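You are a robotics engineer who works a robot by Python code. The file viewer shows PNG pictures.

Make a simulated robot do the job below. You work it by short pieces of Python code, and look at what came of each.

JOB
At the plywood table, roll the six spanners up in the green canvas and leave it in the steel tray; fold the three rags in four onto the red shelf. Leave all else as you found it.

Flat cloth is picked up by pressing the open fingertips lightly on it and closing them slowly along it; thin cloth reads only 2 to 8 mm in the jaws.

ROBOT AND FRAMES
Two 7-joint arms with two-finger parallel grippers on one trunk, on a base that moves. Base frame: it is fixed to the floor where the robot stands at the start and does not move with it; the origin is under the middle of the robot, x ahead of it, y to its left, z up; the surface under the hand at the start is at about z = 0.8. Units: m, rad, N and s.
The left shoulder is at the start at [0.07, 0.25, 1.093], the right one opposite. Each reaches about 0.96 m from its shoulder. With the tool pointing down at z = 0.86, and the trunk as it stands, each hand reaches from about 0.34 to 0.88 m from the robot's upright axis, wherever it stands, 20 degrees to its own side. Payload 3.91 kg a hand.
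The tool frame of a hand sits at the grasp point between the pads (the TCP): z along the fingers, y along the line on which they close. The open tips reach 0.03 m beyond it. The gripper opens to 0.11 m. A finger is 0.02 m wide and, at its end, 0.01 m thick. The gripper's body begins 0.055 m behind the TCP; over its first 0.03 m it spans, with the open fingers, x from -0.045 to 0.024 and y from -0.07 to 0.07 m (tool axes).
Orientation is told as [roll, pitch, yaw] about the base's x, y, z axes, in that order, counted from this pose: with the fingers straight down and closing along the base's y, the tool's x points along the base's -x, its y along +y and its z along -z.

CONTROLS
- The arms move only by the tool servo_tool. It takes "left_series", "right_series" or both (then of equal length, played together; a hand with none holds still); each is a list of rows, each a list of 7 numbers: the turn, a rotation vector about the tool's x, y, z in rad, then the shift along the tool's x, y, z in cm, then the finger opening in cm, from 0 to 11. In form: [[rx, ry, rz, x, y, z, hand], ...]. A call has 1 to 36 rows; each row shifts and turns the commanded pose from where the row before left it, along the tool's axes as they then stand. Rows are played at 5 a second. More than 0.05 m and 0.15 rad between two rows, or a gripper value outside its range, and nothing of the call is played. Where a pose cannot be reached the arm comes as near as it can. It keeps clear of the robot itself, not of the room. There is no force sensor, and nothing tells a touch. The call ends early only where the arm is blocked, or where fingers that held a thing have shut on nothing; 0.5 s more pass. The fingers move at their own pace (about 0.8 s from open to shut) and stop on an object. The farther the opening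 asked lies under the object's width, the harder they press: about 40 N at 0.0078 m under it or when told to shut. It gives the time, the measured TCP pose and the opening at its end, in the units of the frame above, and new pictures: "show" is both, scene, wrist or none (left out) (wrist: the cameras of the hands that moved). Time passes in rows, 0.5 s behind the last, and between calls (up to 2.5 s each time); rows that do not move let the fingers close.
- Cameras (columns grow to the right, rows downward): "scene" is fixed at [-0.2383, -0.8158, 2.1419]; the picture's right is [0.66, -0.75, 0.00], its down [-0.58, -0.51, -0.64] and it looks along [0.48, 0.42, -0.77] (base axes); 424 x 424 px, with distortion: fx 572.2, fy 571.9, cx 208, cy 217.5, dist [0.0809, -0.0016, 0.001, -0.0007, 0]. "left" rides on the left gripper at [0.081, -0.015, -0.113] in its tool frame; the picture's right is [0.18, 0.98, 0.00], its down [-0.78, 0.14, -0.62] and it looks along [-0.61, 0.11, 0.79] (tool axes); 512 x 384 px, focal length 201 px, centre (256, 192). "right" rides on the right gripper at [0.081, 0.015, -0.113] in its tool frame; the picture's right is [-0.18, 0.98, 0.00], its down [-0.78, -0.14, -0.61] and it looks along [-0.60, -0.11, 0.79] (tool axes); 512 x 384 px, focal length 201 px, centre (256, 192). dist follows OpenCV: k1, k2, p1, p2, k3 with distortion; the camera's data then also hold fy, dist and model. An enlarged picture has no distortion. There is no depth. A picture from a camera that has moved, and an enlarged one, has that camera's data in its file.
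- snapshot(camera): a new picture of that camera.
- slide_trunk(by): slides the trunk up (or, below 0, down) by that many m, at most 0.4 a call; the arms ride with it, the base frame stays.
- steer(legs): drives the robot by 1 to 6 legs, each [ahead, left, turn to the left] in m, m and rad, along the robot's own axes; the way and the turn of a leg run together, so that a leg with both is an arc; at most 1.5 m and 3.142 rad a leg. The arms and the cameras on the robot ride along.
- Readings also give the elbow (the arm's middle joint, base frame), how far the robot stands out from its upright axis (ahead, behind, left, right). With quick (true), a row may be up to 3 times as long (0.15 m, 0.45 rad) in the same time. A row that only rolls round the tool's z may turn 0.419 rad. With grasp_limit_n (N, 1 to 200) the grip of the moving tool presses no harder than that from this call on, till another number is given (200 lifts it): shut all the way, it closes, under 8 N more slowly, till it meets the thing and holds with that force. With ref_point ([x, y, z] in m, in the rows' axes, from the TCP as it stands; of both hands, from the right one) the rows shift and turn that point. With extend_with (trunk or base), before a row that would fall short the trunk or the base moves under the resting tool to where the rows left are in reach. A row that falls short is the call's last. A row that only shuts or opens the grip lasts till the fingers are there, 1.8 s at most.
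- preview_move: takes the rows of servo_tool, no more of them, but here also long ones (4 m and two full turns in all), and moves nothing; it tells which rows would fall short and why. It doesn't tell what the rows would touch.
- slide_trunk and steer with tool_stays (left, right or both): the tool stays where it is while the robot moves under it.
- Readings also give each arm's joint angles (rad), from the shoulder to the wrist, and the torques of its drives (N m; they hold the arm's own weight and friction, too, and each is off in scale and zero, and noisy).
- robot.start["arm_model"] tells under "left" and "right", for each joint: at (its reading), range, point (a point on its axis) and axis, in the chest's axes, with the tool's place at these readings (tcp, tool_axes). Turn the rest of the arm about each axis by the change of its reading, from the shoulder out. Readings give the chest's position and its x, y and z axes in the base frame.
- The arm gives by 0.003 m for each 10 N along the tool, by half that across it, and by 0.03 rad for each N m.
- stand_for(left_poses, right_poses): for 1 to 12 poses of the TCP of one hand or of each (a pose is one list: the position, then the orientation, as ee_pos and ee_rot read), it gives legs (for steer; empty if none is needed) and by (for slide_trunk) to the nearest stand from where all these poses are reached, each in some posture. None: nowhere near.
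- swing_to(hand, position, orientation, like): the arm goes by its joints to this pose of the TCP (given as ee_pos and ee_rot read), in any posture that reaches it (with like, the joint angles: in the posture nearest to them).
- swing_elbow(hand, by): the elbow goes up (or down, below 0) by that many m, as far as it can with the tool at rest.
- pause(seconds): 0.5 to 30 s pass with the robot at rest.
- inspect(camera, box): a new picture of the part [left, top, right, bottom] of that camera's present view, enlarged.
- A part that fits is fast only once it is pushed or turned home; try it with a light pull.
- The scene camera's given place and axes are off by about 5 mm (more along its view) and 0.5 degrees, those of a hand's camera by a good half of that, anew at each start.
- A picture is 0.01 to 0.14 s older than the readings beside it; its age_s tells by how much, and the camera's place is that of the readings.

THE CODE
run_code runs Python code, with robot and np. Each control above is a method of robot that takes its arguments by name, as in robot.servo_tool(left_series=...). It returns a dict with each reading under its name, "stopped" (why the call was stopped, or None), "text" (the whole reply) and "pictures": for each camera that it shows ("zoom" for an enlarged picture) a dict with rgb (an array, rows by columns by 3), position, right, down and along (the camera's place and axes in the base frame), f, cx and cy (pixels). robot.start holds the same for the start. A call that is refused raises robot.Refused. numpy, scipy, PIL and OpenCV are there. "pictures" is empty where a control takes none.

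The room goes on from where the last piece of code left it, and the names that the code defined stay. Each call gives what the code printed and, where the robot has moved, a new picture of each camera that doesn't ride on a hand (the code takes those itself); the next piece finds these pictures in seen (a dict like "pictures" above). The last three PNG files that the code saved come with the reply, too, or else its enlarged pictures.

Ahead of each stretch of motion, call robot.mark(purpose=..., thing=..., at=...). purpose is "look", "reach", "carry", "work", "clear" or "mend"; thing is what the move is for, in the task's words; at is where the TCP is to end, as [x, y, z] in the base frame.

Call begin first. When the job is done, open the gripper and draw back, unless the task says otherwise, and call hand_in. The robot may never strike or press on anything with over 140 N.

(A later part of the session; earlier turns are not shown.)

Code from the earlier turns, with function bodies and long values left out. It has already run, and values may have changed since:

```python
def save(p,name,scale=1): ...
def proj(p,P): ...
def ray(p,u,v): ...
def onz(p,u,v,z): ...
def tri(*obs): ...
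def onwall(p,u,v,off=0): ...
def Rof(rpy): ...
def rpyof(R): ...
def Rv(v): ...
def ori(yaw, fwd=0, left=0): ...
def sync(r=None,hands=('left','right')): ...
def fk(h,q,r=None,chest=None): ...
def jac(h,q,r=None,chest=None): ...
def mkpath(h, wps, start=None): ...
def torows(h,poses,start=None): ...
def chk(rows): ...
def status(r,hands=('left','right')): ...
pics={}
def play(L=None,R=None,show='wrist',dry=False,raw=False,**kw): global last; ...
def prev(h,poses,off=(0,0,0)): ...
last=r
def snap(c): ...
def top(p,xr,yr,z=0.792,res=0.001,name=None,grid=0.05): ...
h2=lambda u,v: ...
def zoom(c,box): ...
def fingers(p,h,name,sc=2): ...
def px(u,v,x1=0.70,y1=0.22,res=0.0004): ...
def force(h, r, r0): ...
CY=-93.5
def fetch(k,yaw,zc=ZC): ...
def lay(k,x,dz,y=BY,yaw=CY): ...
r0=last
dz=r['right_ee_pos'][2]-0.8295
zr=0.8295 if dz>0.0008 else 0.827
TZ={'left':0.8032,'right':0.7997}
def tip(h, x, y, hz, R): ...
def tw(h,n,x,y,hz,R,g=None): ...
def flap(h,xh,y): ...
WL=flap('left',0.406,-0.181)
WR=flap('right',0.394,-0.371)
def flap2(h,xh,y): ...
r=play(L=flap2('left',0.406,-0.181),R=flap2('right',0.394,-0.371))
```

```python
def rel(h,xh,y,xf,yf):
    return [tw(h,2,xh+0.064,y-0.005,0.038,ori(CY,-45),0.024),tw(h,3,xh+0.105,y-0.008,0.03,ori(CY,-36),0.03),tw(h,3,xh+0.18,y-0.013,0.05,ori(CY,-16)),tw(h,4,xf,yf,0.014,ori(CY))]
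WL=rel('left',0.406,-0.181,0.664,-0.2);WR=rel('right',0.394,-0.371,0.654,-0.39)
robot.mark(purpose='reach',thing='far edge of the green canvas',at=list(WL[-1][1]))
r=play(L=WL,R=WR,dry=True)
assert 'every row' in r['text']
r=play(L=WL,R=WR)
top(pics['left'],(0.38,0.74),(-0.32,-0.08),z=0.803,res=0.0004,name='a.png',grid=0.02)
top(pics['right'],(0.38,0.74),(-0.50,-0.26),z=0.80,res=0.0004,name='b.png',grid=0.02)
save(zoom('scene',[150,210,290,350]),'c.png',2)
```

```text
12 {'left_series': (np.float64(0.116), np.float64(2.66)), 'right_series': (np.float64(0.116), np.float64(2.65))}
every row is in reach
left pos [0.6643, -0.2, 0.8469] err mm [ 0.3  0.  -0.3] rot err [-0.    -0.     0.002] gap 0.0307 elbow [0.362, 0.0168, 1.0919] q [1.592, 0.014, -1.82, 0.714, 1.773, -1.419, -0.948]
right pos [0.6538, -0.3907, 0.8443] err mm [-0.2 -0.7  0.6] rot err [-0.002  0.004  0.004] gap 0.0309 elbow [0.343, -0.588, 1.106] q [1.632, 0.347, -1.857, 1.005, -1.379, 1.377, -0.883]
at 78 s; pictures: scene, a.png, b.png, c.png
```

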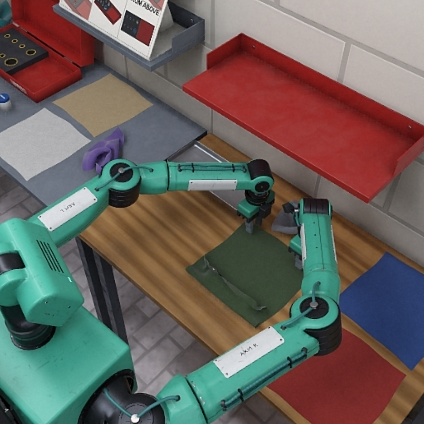

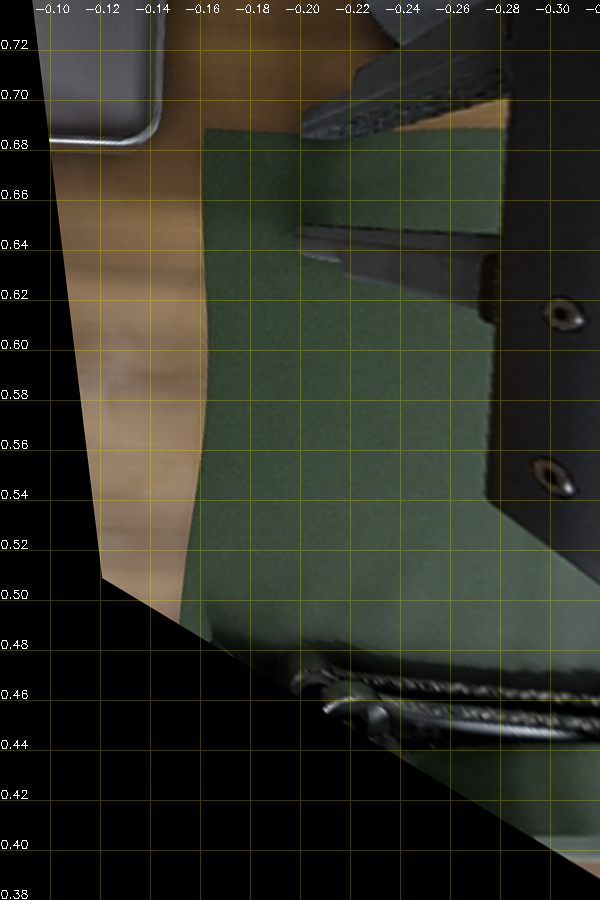

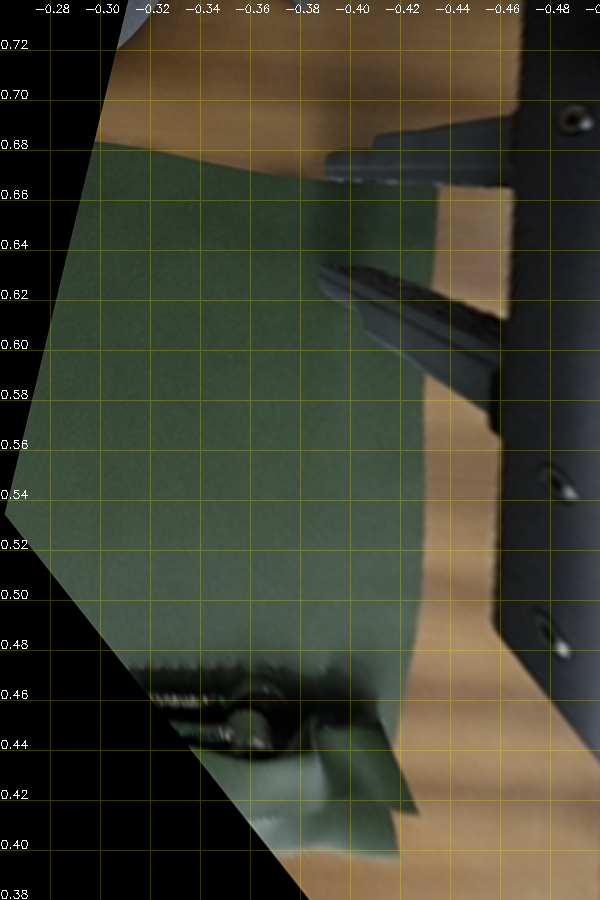

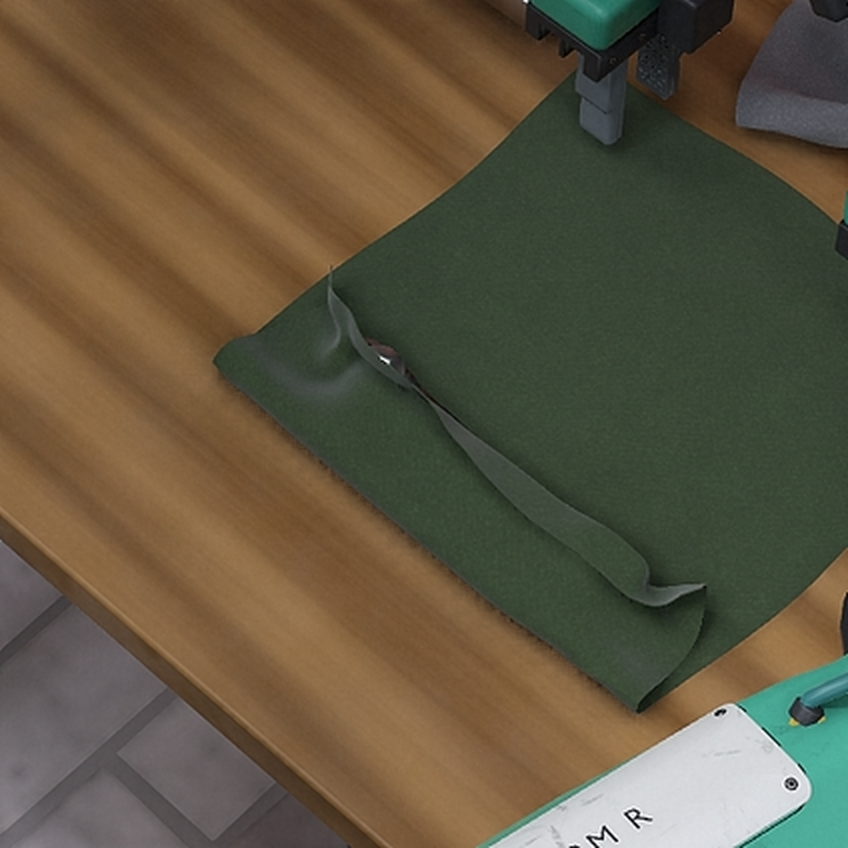

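```python
PRESS=0.002
def pinch_wps(h,x,y,R,g0,shift,z=None):
    # fingers already pressed at (x,y) with opening g0; close slowly while the TCP drifts by shift
    z=TZ[h]+0.03-PRESS if z is None else z
    s=np.array([*shift,0.]);p=np.array([x,y,z]);f=(g0-0.012)/g0
    return [(max(2,int(round((g0-0.012)/0.004))),p+s*f,R,0.012),(2,p+s,R,0.0),(1,None,None,None)]
R_=ori(CY)
r0=last
r=play(L=[tw('left',3,0.672,-0.2,-PRESS,R_,0.022)],R=[tw('right',3,0.651,-0.39,-PRESS,R_,0.022)],show=None)
print(force('left',r,r0),force('right',r,r0))
robot.mark(purpose='work',thing='pinch the far edge of the green canvas',at=[0.664,-0.2,0.832])
r=play(L=pinch_wps('left',0.672,-0.2,R_,0.022,(-0.008,0)),R=pinch_wps('right',0.651,-0.39,R_,0.022,(-0.008,0)))
save(zoom('left',[160,60,360,210]),'a.png',2);save(zoom('right',[160,60,360,210]),'b.png',2)
```

```text
left pos [0.6719, -0.2001, 0.8347] err mm [-0.1 -0.1  3.5] rot err [-0.002  0.002  0.002] gap 0.0214 elbow [0.3611, 0.0021, 1.0799] q [1.56, -0.023, -1.815, 0.623, 1.765, -1.417, -0.997]
right pos [0.6499, -0.391, 0.83] err mm [-1.1 -1.   2.3] rot err [ 0.007 -0.001  0.004] gap 0.0218 elbow [0.3421, -0.592, 1.0978] q [1.611, 0.356, -1.861, 1.021, -1.391, 1.349, -0.874]
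[ 1.5  0.2 -5.4] [ 0.9  1.1 -2.4]
left pos [0.6652, -0.2004, 0.8345] err mm [ 1.2 -0.4  3.3] rot err [ 0.002 -0.     0.004] gap 0.0 elbow [0.3621, 0.0119, 1.0829] q [1.569, 0.003, -1.817, 0.689, 1.756, -1.41, -0.956]
right pos [0.6421, -0.3914, 0.83] err mm [-0.9 -1.4  2.3] rot err [ 0.002 -0.007 -0.005] gap 0.0017 elbow [0.34, -0.599, 1.1011] q [1.62, 0.377, -1.866, 1.072, -1.401, 1.34, -0.836]
at 80 s; pictures: scene, a.png, b.png
```

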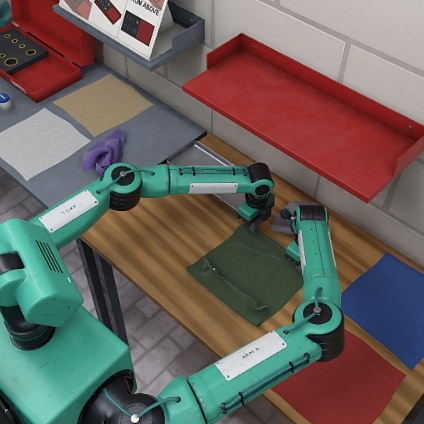

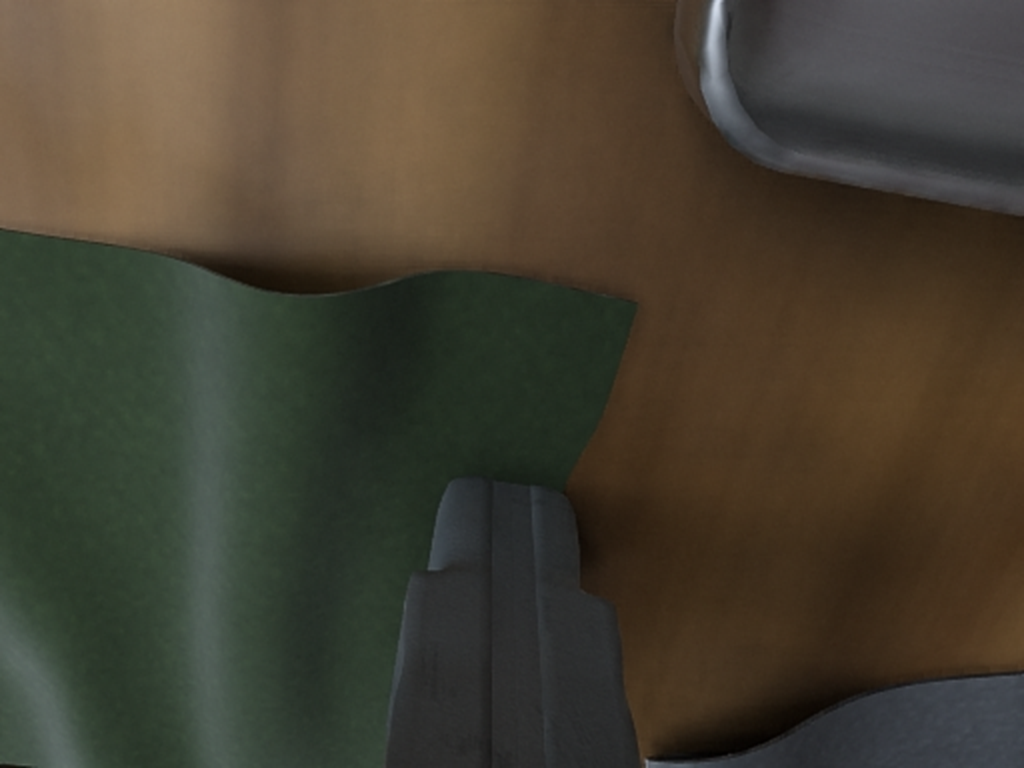

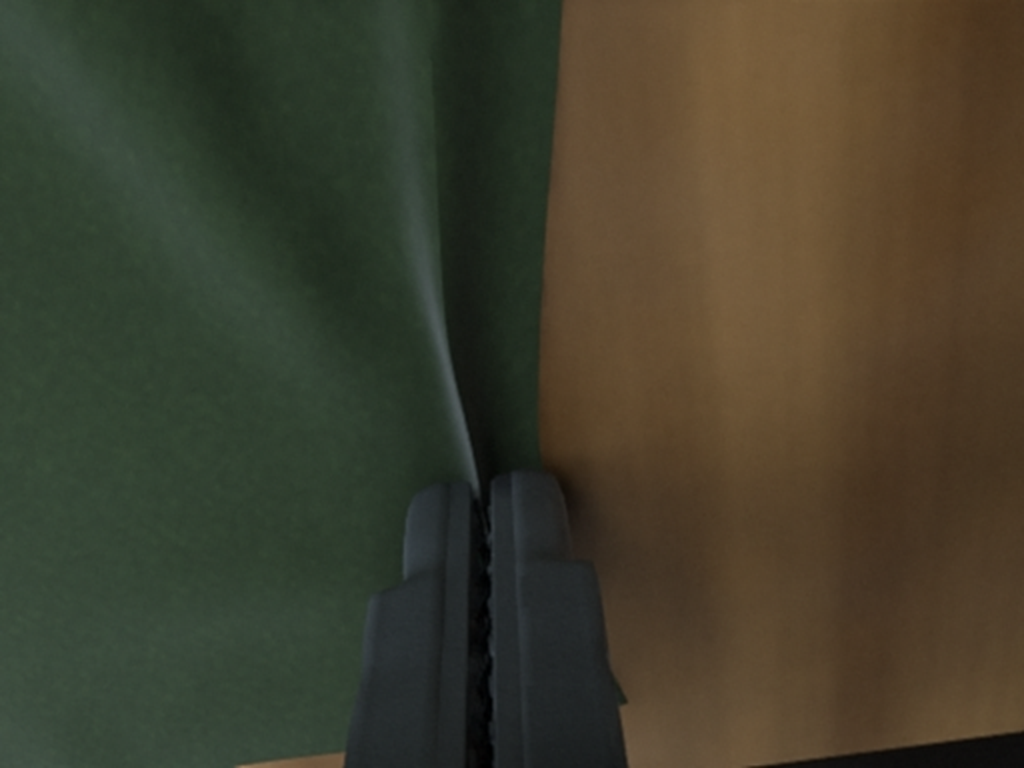

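```python
robot.mark(purpose='mend',thing='far edge of the green canvas (missed pinch)',at=[0.657,-0.2,0.832])
r=play(L=[tw('left',1,0.664,-0.2,0.006,R_,0.0),tw('left',2,0.659,-0.2,0.011,R_,0.036)])
top(pics['left'],(0.56,0.72),(-0.30,-0.12),z=0.8045,res=0.0002,name='a.png',grid=0.02)
save(zoom('left',[160,60,360,210]),'b.png',2)
```

```text
left pos [0.6589, -0.1993, 0.8441] err mm [-0.1  0.7 -0.1] rot err [0.003 0.002 0.002] gap 0.0359 elbow [0.362, 0.022, 1.09] q [1.587, 0.03, -1.808, 0.747, 1.752, -1.421, -0.925]
at 81 s; pictures: scene, a.png, b.png
```

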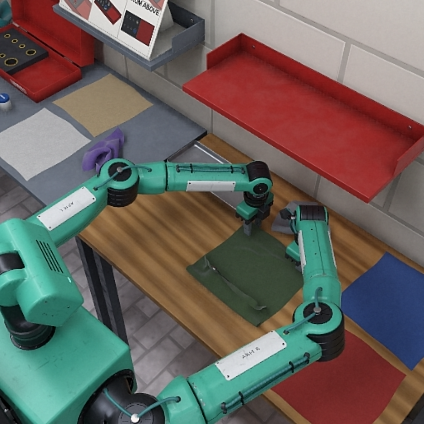

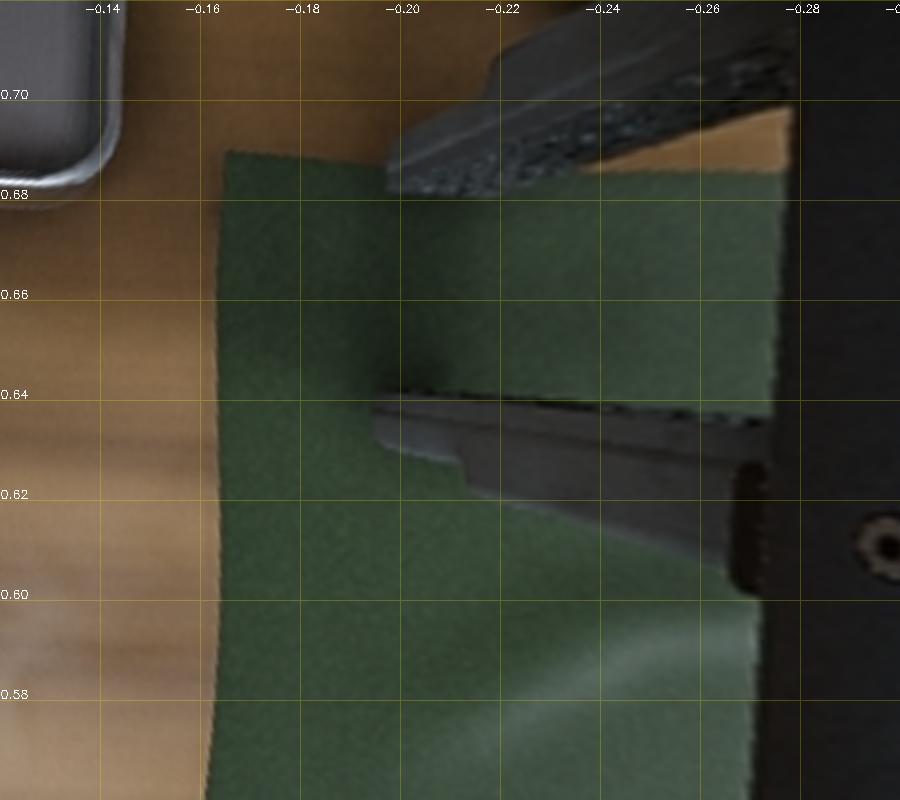

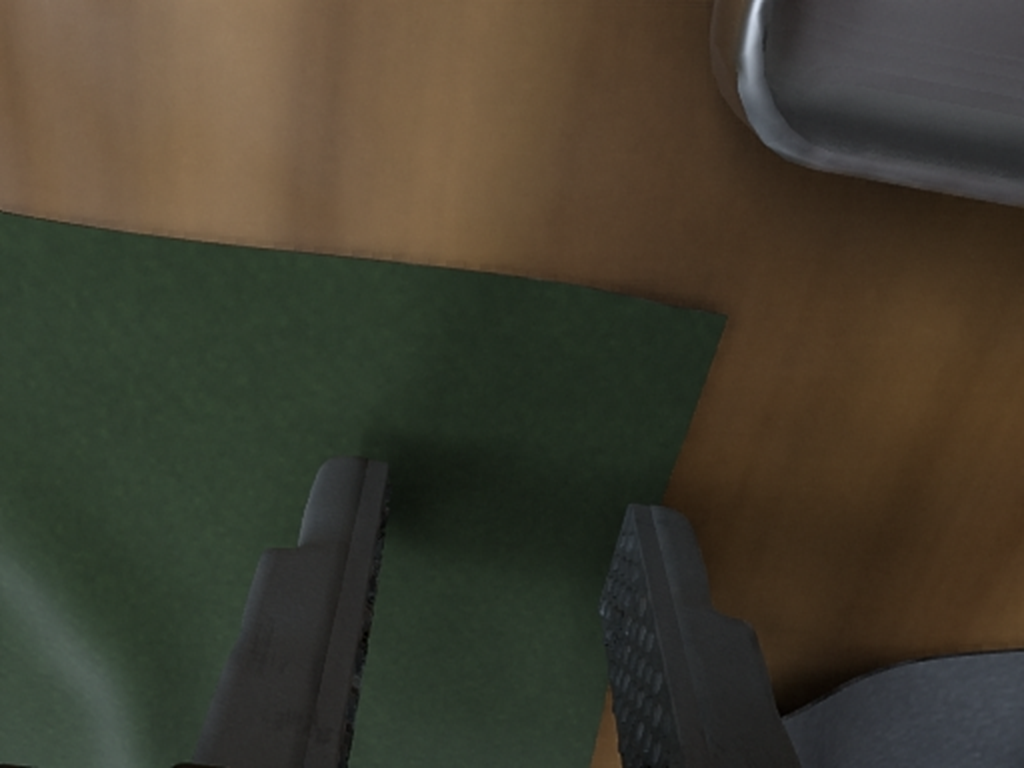

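```python
r0=last
r=play(L=[tw('left',3,0.661,-0.2,-0.003,R_,0.034)],show=None);print(force('left',r,r0))
r=play(L=pinch_wps('left',0.661,-0.2,R_,0.034,(-0.006,0),z=TZ['left']+0.03-0.003))
save(zoom('left',[160,60,360,210]),'a.png',2)
```

```text
left pos [0.6612, -0.1998, 0.8345] err mm [0.2 0.2 4.3] rot err [ 0.002 -0.     0.004] gap 0.033 elbow [0.362, 0.017, 1.0821] q [1.566, 0.017, -1.806, 0.717, 1.742, -1.412, -0.939]
[ 0.4  0.2 -8.6]
left pos [0.6559, -0.1999, 0.8346] err mm [0.9 0.1 4.4] rot err [-0.002 -0.007 -0.003] gap 0.0017 elbow [0.3621, 0.0262, 1.088] q [1.588, 0.038, -1.841, 0.775, 1.773, -1.388, -0.916]
at 86 s; pictures: scene, a.png
```

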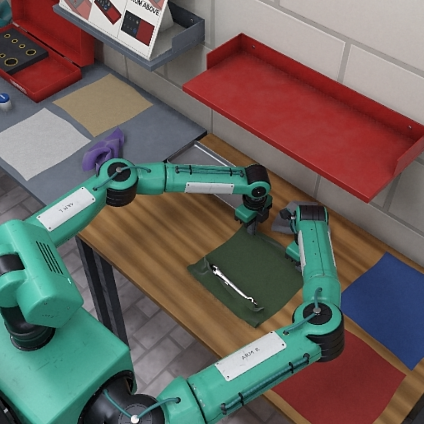

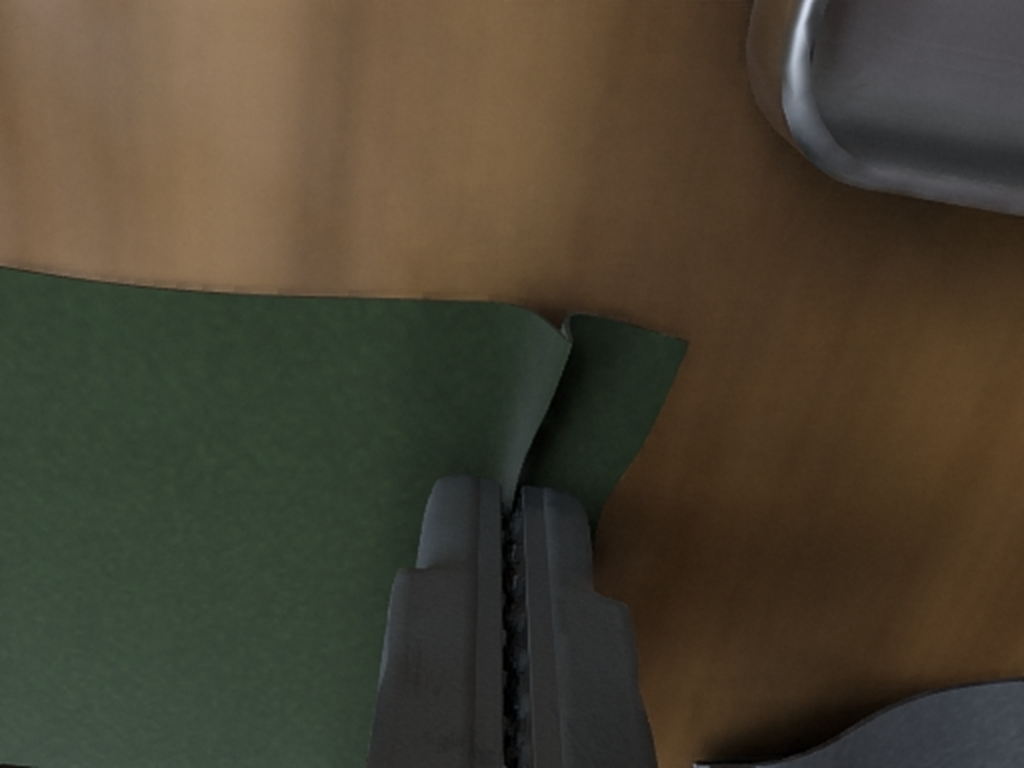

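```python
Zs=zoom('scene',[170,240,280,340]);save(Zs,'a.png',2.4)
p=snap('right');save(p,'b.png',2)
p=snap('left');save(p,'c.png',2)
```

```text
at 86 s; pictures: a.png, b.png, c.png
```

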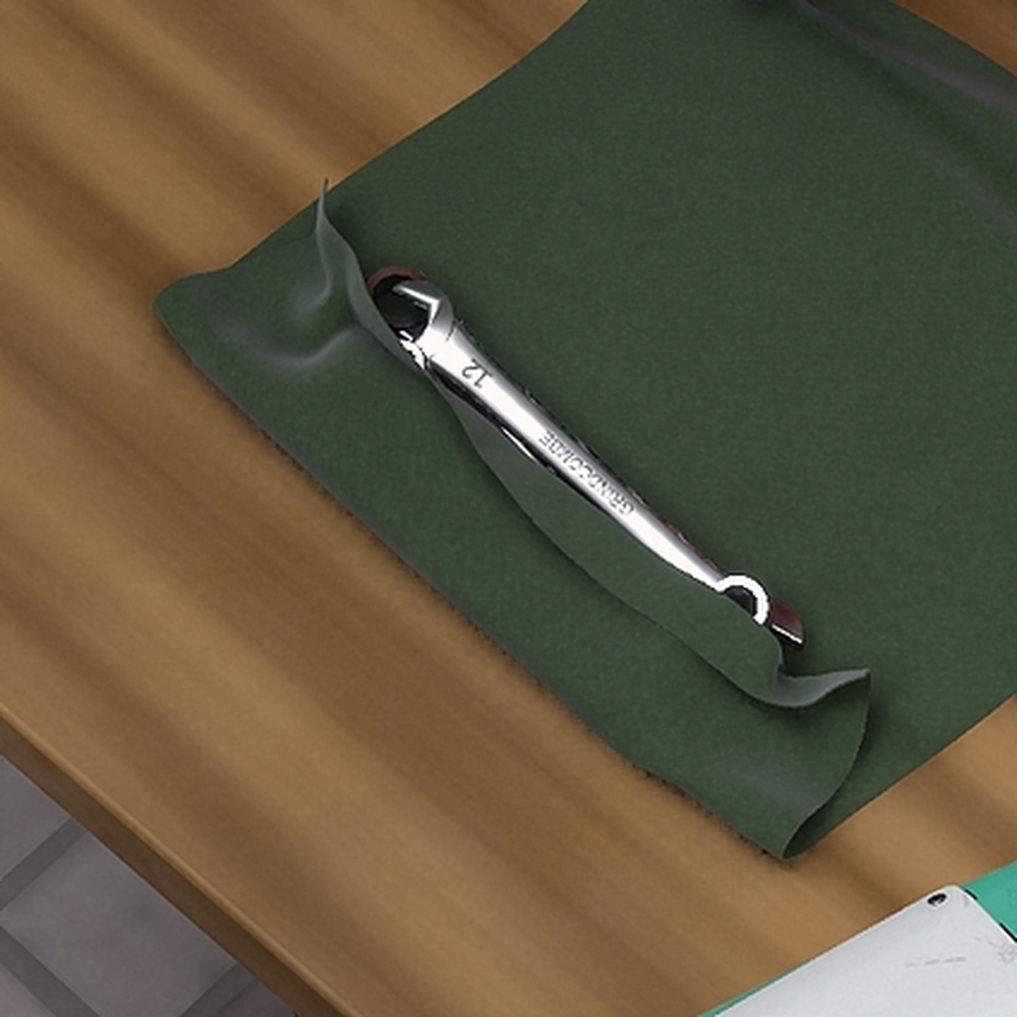

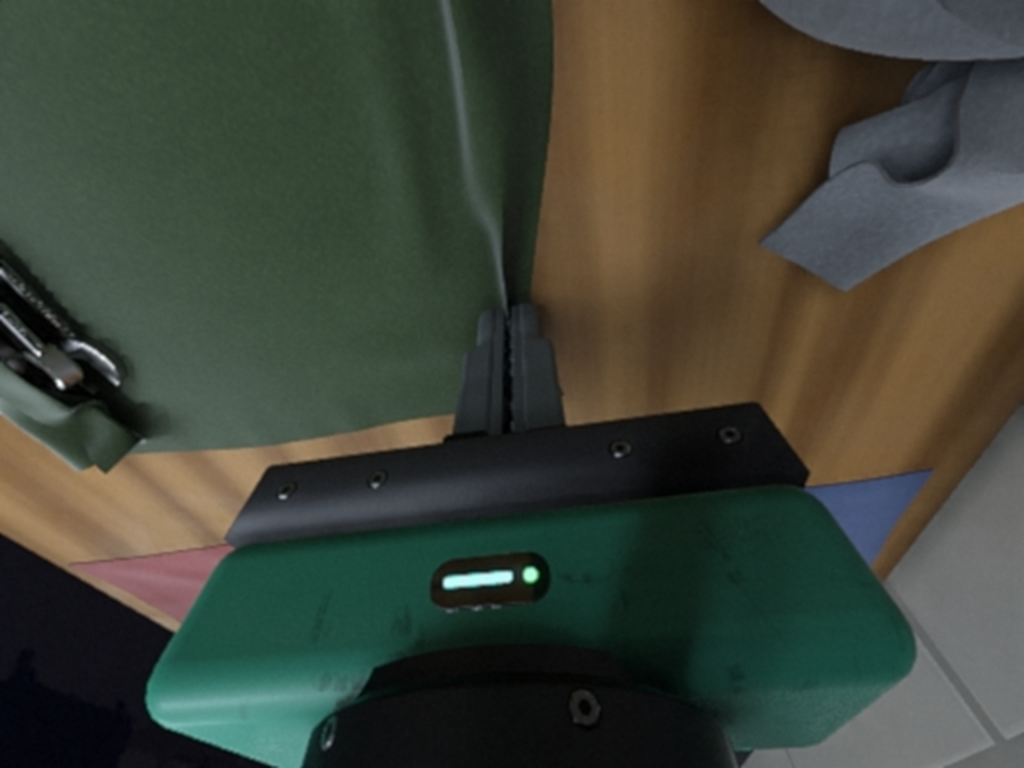

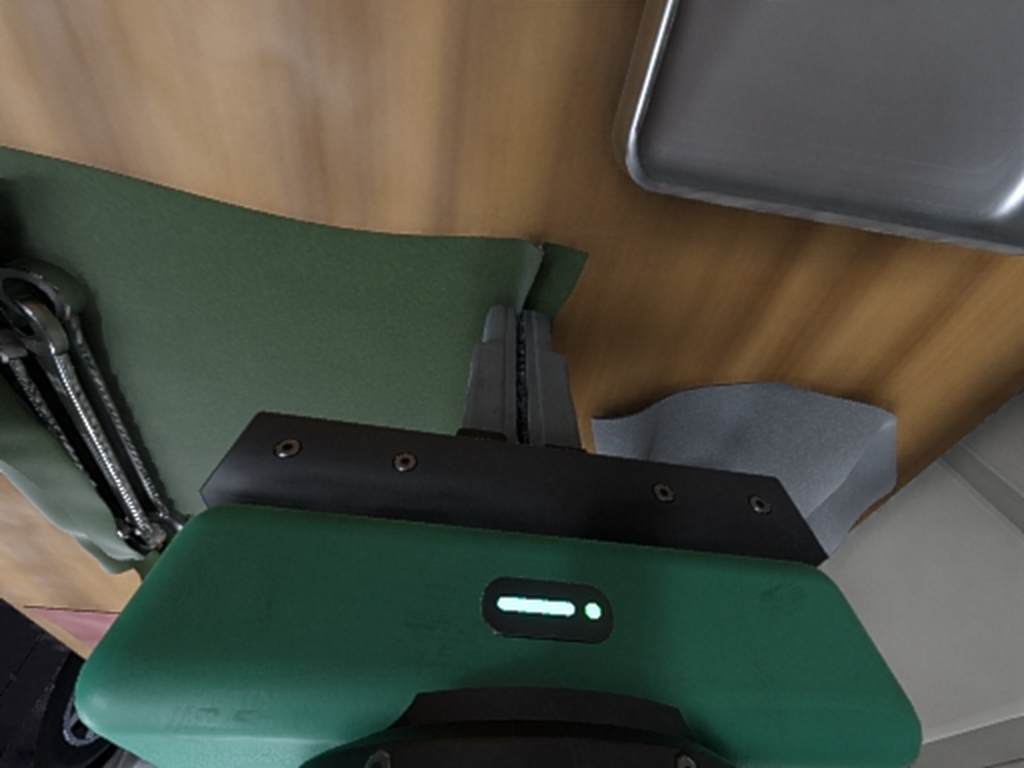

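```python
def tailw(h,xh,y0):
    pts=[(2,0.165,0.04,2),(3,0.09,0.125,8),(3,0.0,0.19,12),(3,-0.095,0.178,15),(3,-0.155,0.115,18),(4,-0.178,0.035,20)]
    return [tw(h,n,xh+dx,y0+(0.187-dx)*0.058,hz,ori(CY,t)) for n,dx,hz,t in pts]
WL=tailw('left',0.468,-0.2);WR=tailw('right',0.453,-0.39)
r=play(L=WL,R=WR,dry=True)
assert 'every row' in r['text']
robot.mark(purpose='work',thing='wind the green canvas over the spanners',at=list(WL[-1][1]))
r=play(L=WL,R=WR)
save(pics['left'],'a.png',2);save(pics['right'],'b.png',2);save(zoom('scene',[130,220,290,380]),'c.png',2)
```

```text
18 {'left_series': (np.float64(0.035), np.float64(4.1)), 'right_series': (np.float64(0.035), np.float64(4.08))}
right hand would fall short: row 15, 16, 17, 18 (row 15: joint 4 at its end (1 is at the shoulder); short by 0.005 m and 0.0 rad; the last pose is in reach with the trunk moved by 0.1 m; with extend_with the robot looks for a place from which the rows are in reach)
Traceback (most recent call last):
  File "code29", line 7, in <module>
    assert 'every row' in r['text']
           ^^^^^^^^^^^^^^^^^^^^^^^^
AssertionError
at 86 s; pictures: scene
```

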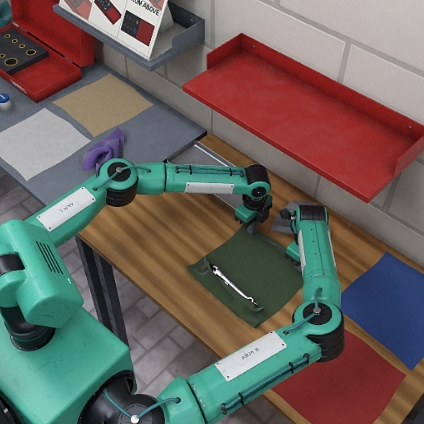

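```python
def tailw(h,xh,y0):
    pts=[(2,0.165,0.04,2),(3,0.09,0.125,6),(3,0.0,0.19,8),(3,-0.095,0.178,8),(3,-0.155,0.115,7),(4,-0.178,0.035,6)]
    return [tw(h,n,xh+dx,y0+(0.187-dx)*0.058,hz,ori(CY,t)) for n,dx,hz,t in pts]
WL=tailw('left',0.468,-0.2);WR=tailw('right',0.453,-0.39)
r=play(L=WL,R=WR,dry=True)
assert 'every row' in r['text']
robot.mark(purpose='work',thing='wind the green canvas over the spanners',at=list(WL[-1][1]))
r=play(L=WL,R=WR)
save(pics['left'],'a.png',2);save(pics['right'],'b.png',2);save(zoom('scene',[130,220,290,380]),'c.png',2)
```

```text
18 {'left_series': (np.float64(0.023), np.float64(4.07)), 'right_series': (np.float64(0.023), np.float64(4.06))}
every row is in reach
left pos [0.287, -0.1787, 0.8677] err mm [ 0.1  0.1 -0.3] rot err [-0.001  0.002 -0.   ] gap 0.0017 elbow [0.3279, 0.1639, 1.1858] q [1.836, 0.387, -1.932, 2.251, 1.496, -1.244, 0.22]
right pos [0.2717, -0.3694, 0.8643] err mm [-0.2 -0.6 -0.2] rot err [ 0.    -0.004 -0.001] gap 0.0017 elbow [0.2631, -0.7241, 1.1599] q [1.812, 0.735, -1.965, 2.433, -1.744, 1.299, 0.194]
at 90 s; pictures: scene, a.png, b.png, c.png
```

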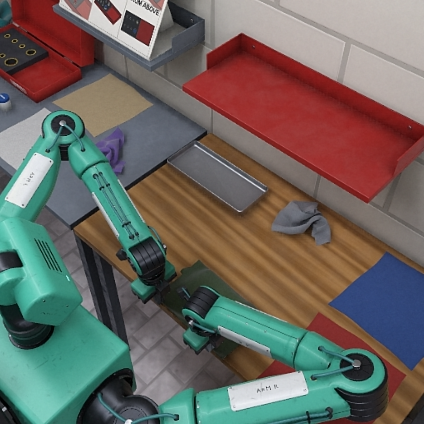

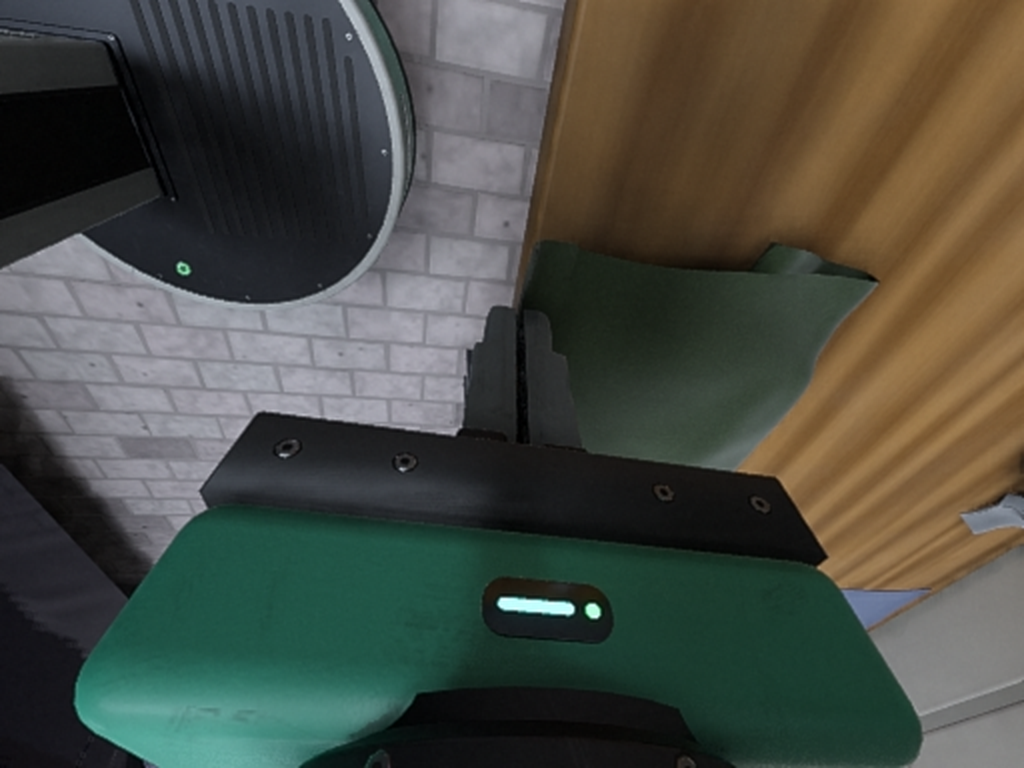

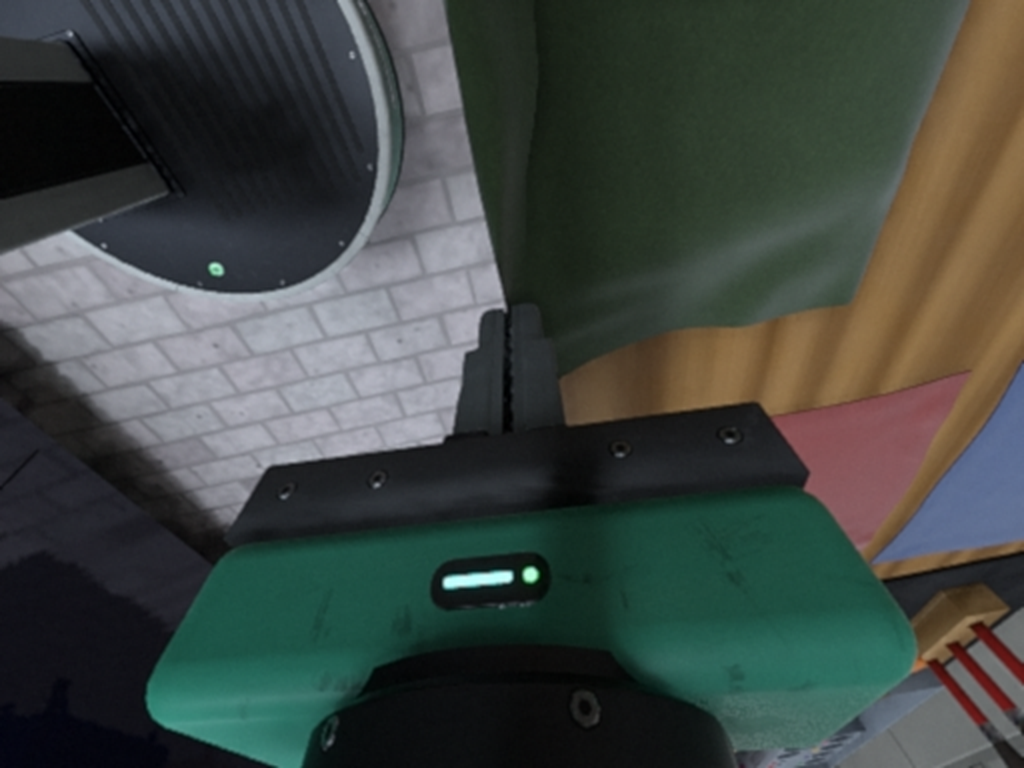

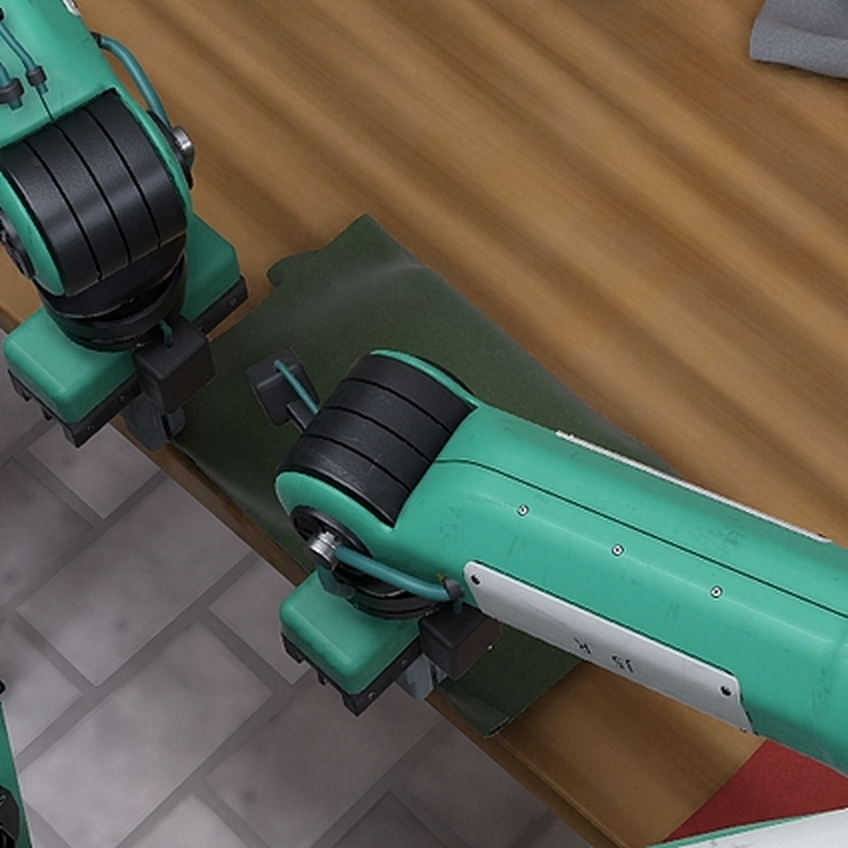

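```python
robot.mark(purpose='clear',thing='end of the green canvas',at=[0.28,-0.178,0.88])
WL=[tw('left',2,0.287,-0.178,0.02,ori(CY,6),0.0),tw('left',2,0.283,-0.178,0.022,ori(CY,6),0.026),tw('left',3,0.285,-0.18,0.07,ori(CY,3),0.05)]
WR=[tw('right',2,0.272,-0.369,0.02,ori(CY,6),0.0),tw('right',2,0.268,-0.369,0.022,ori(CY,6),0.026),tw('right',3,0.275,-0.38,0.07,ori(CY,3),0.035)]
WL+=[tw('left',7,0.405,-0.25,0.10,ori(CY),0.10)]
WR+=[tw('right',7,0.39,-0.57,0.15,ori(CY),0.035)]
r=play(L=WL,R=WR,dry=True)
assert 'every row' in r['text']
r=play(L=WL,R=WR)
save(pics['left'],'a.png',2);top(pics['left'],(0.24,0.56),(-0.46,-0.1),z=0.82,res=0.0004,name='b.png',grid=0.02);save(zoom('scene',[130,220,290,380]),'c.png',2)
```

```text
14 {'left_series': (np.float64(0.017), np.float64(3.18)), 'right_series': (np.float64(0.017), np.float64(4.96))}
every row is in reach
left pos [0.4052, -0.2506, 0.932] err mm [ 0.2 -0.6 -1.2] rot err [ 0.003 -0.004 -0.002] gap 0.0995 elbow [0.3411, 0.1091, 1.1941] q [1.841, 0.248, -1.799, 1.761, 1.794, -1.37, -0.169]
right pos [0.3894, -0.571, 0.9801] err mm [-0.6 -1.   0.4] rot err [-0.004 -0.002  0.002] gap 0.0349 elbow [0.122, -0.8291, 1.164] q [2.025, 1.164, -1.892, 2.025, -1.377, 1.583, -0.679]
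at 94 s; pictures: scene, a.png, b.png, c.png
```

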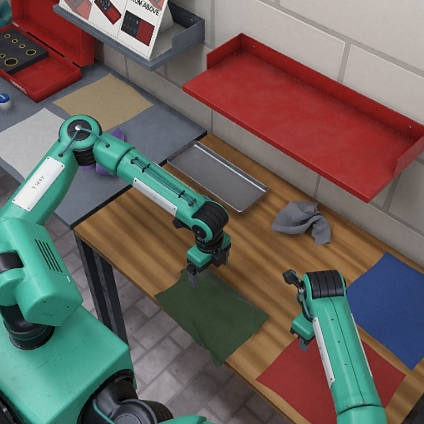

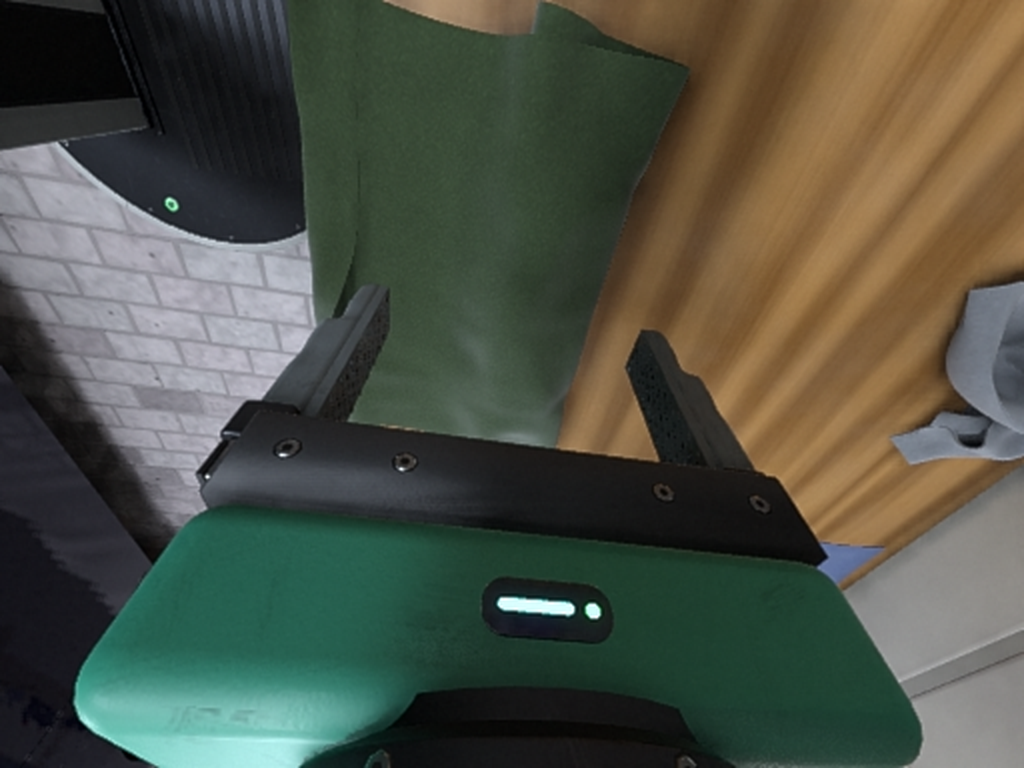

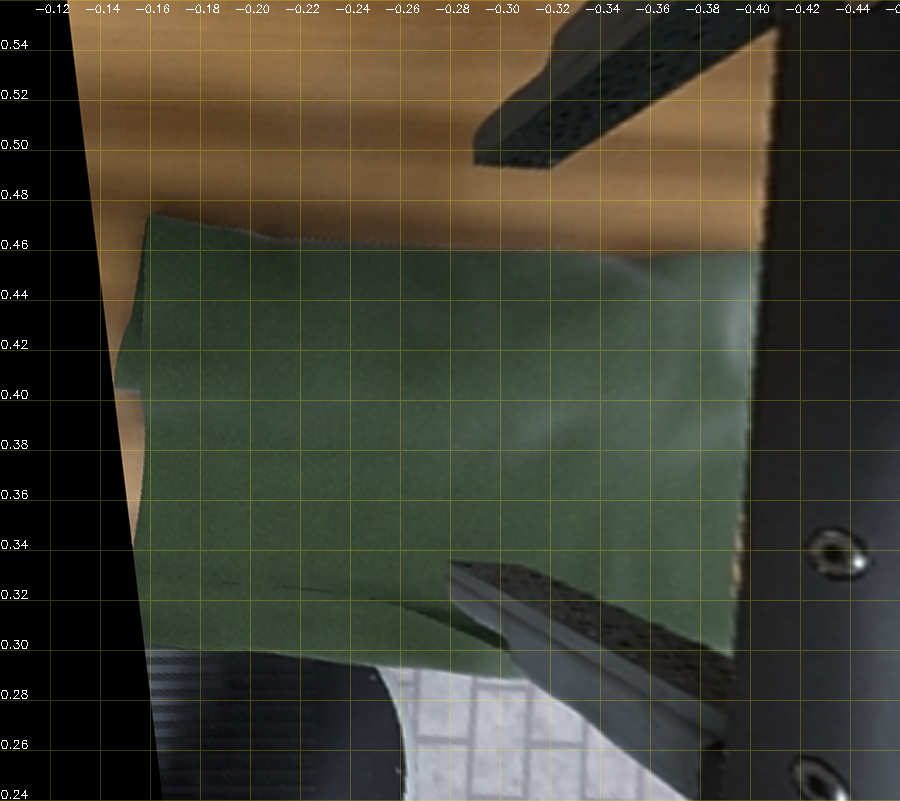

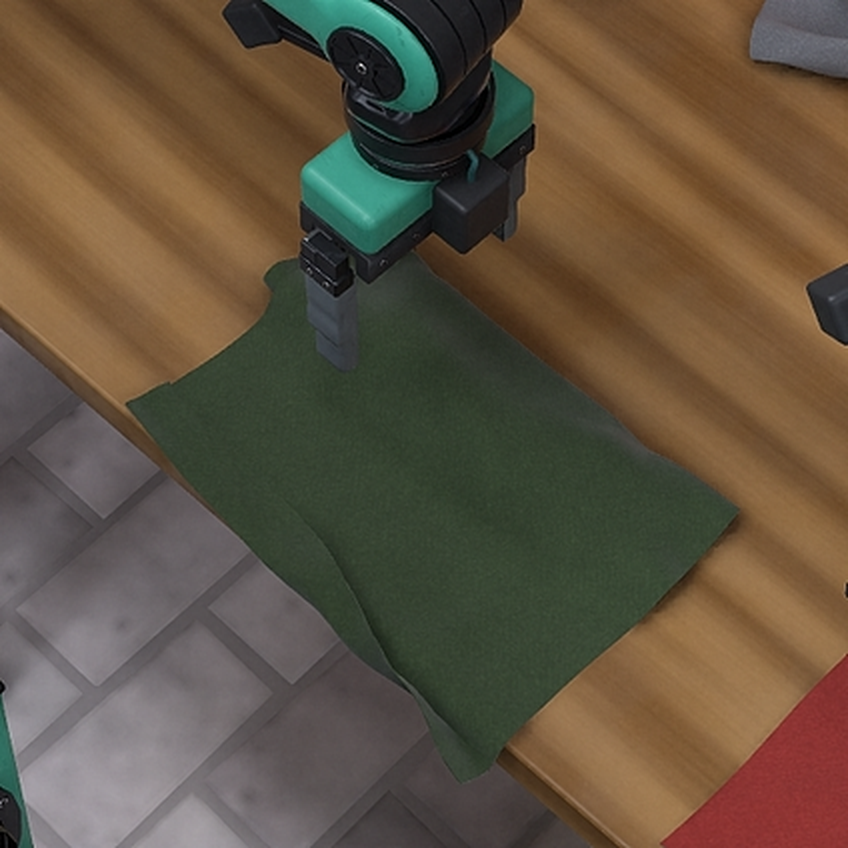

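```python
robot.mark(purpose='reach',thing='roll of spanners in the green canvas',at=[0.427,-0.277,0.836])
r=play(L=[tw('left',3,0.424,-0.275,0.045,R_,0.10),tw('left',4,0.425,-0.277,0.003,R_,0.10),tw('left',6,0.432,-0.277,0.003,R_,0.048),tw('left',1,0.432,-0.277,0.003,R_,0.0)],grasp_limit_n=30)
save(pics['left'],'a.png',2);save(zoom('scene',[130,220,290,380]),'c.png',2)
```

```text
left pos [0.432, -0.2775, 0.8351] err mm [ 0.  -0.5 -1.1] rot err [ 0.002  0.002 -0.   ] gap 0.0328 elbow [0.358, 0.0699, 1.1371] q [1.698, 0.148, -1.895, 1.611, 1.689, -1.264, -0.208]
at 104 s; pictures: scene, a.png, c.png
```

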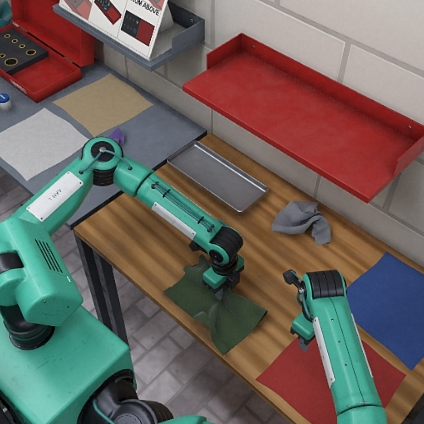

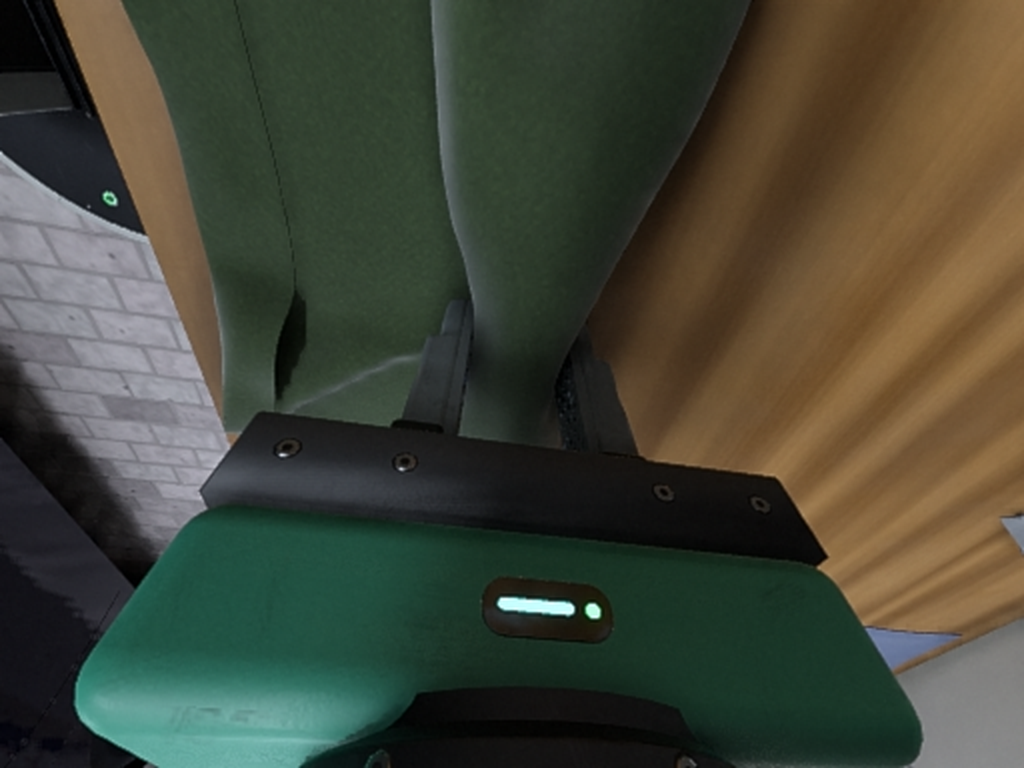

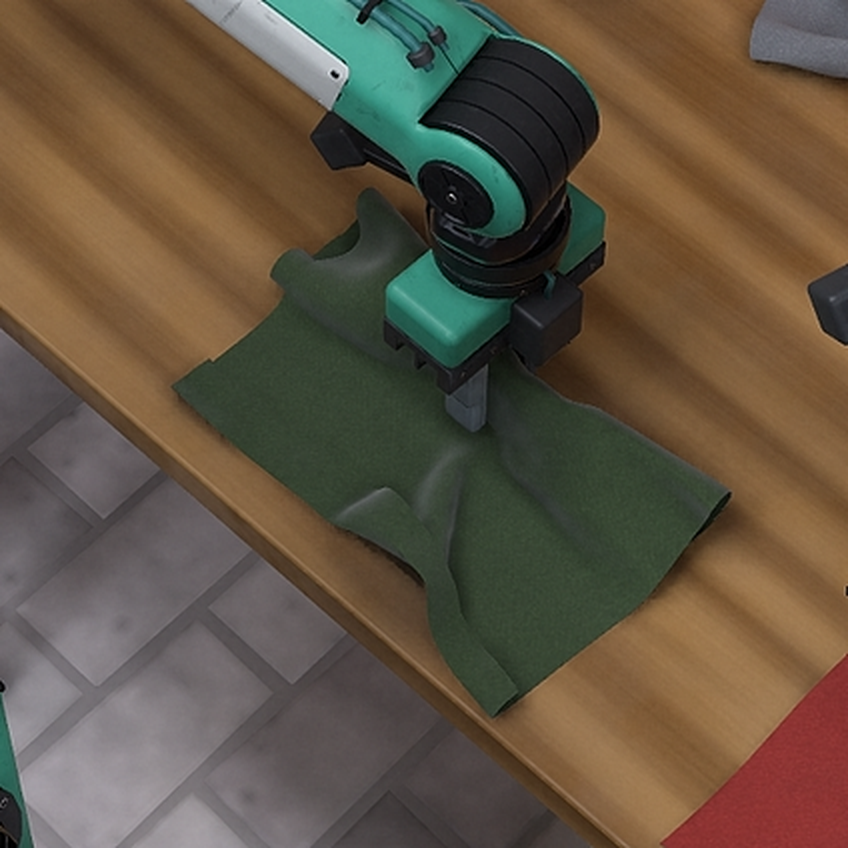

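```python
robot.mark(purpose='work',thing='roll the spanners up in the green canvas',at=[0.54,-0.283,0.955])
r=play(L=[tw('left',3,0.445,-0.278,0.05,R_),tw('left',6,0.54,-0.283,0.125,R_)])
save(pics['left'],'a.png',2);save(zoom('scene',[170,180,310,320]),'c.png',2);save(snap('right'),'b.png',2)
```

```text
left pos [0.54, -0.2837, 0.9577] err mm [ 0.  -0.7 -0.5] rot err [-0.    -0.003 -0.002] gap 0.0023 elbow [0.3529, 0.0398, 1.1781] q [1.796, 0.073, -1.77, 1.216, 1.84, -1.478, -0.524]
at 108 s; pictures: scene, a.png, c.png, b.png
```

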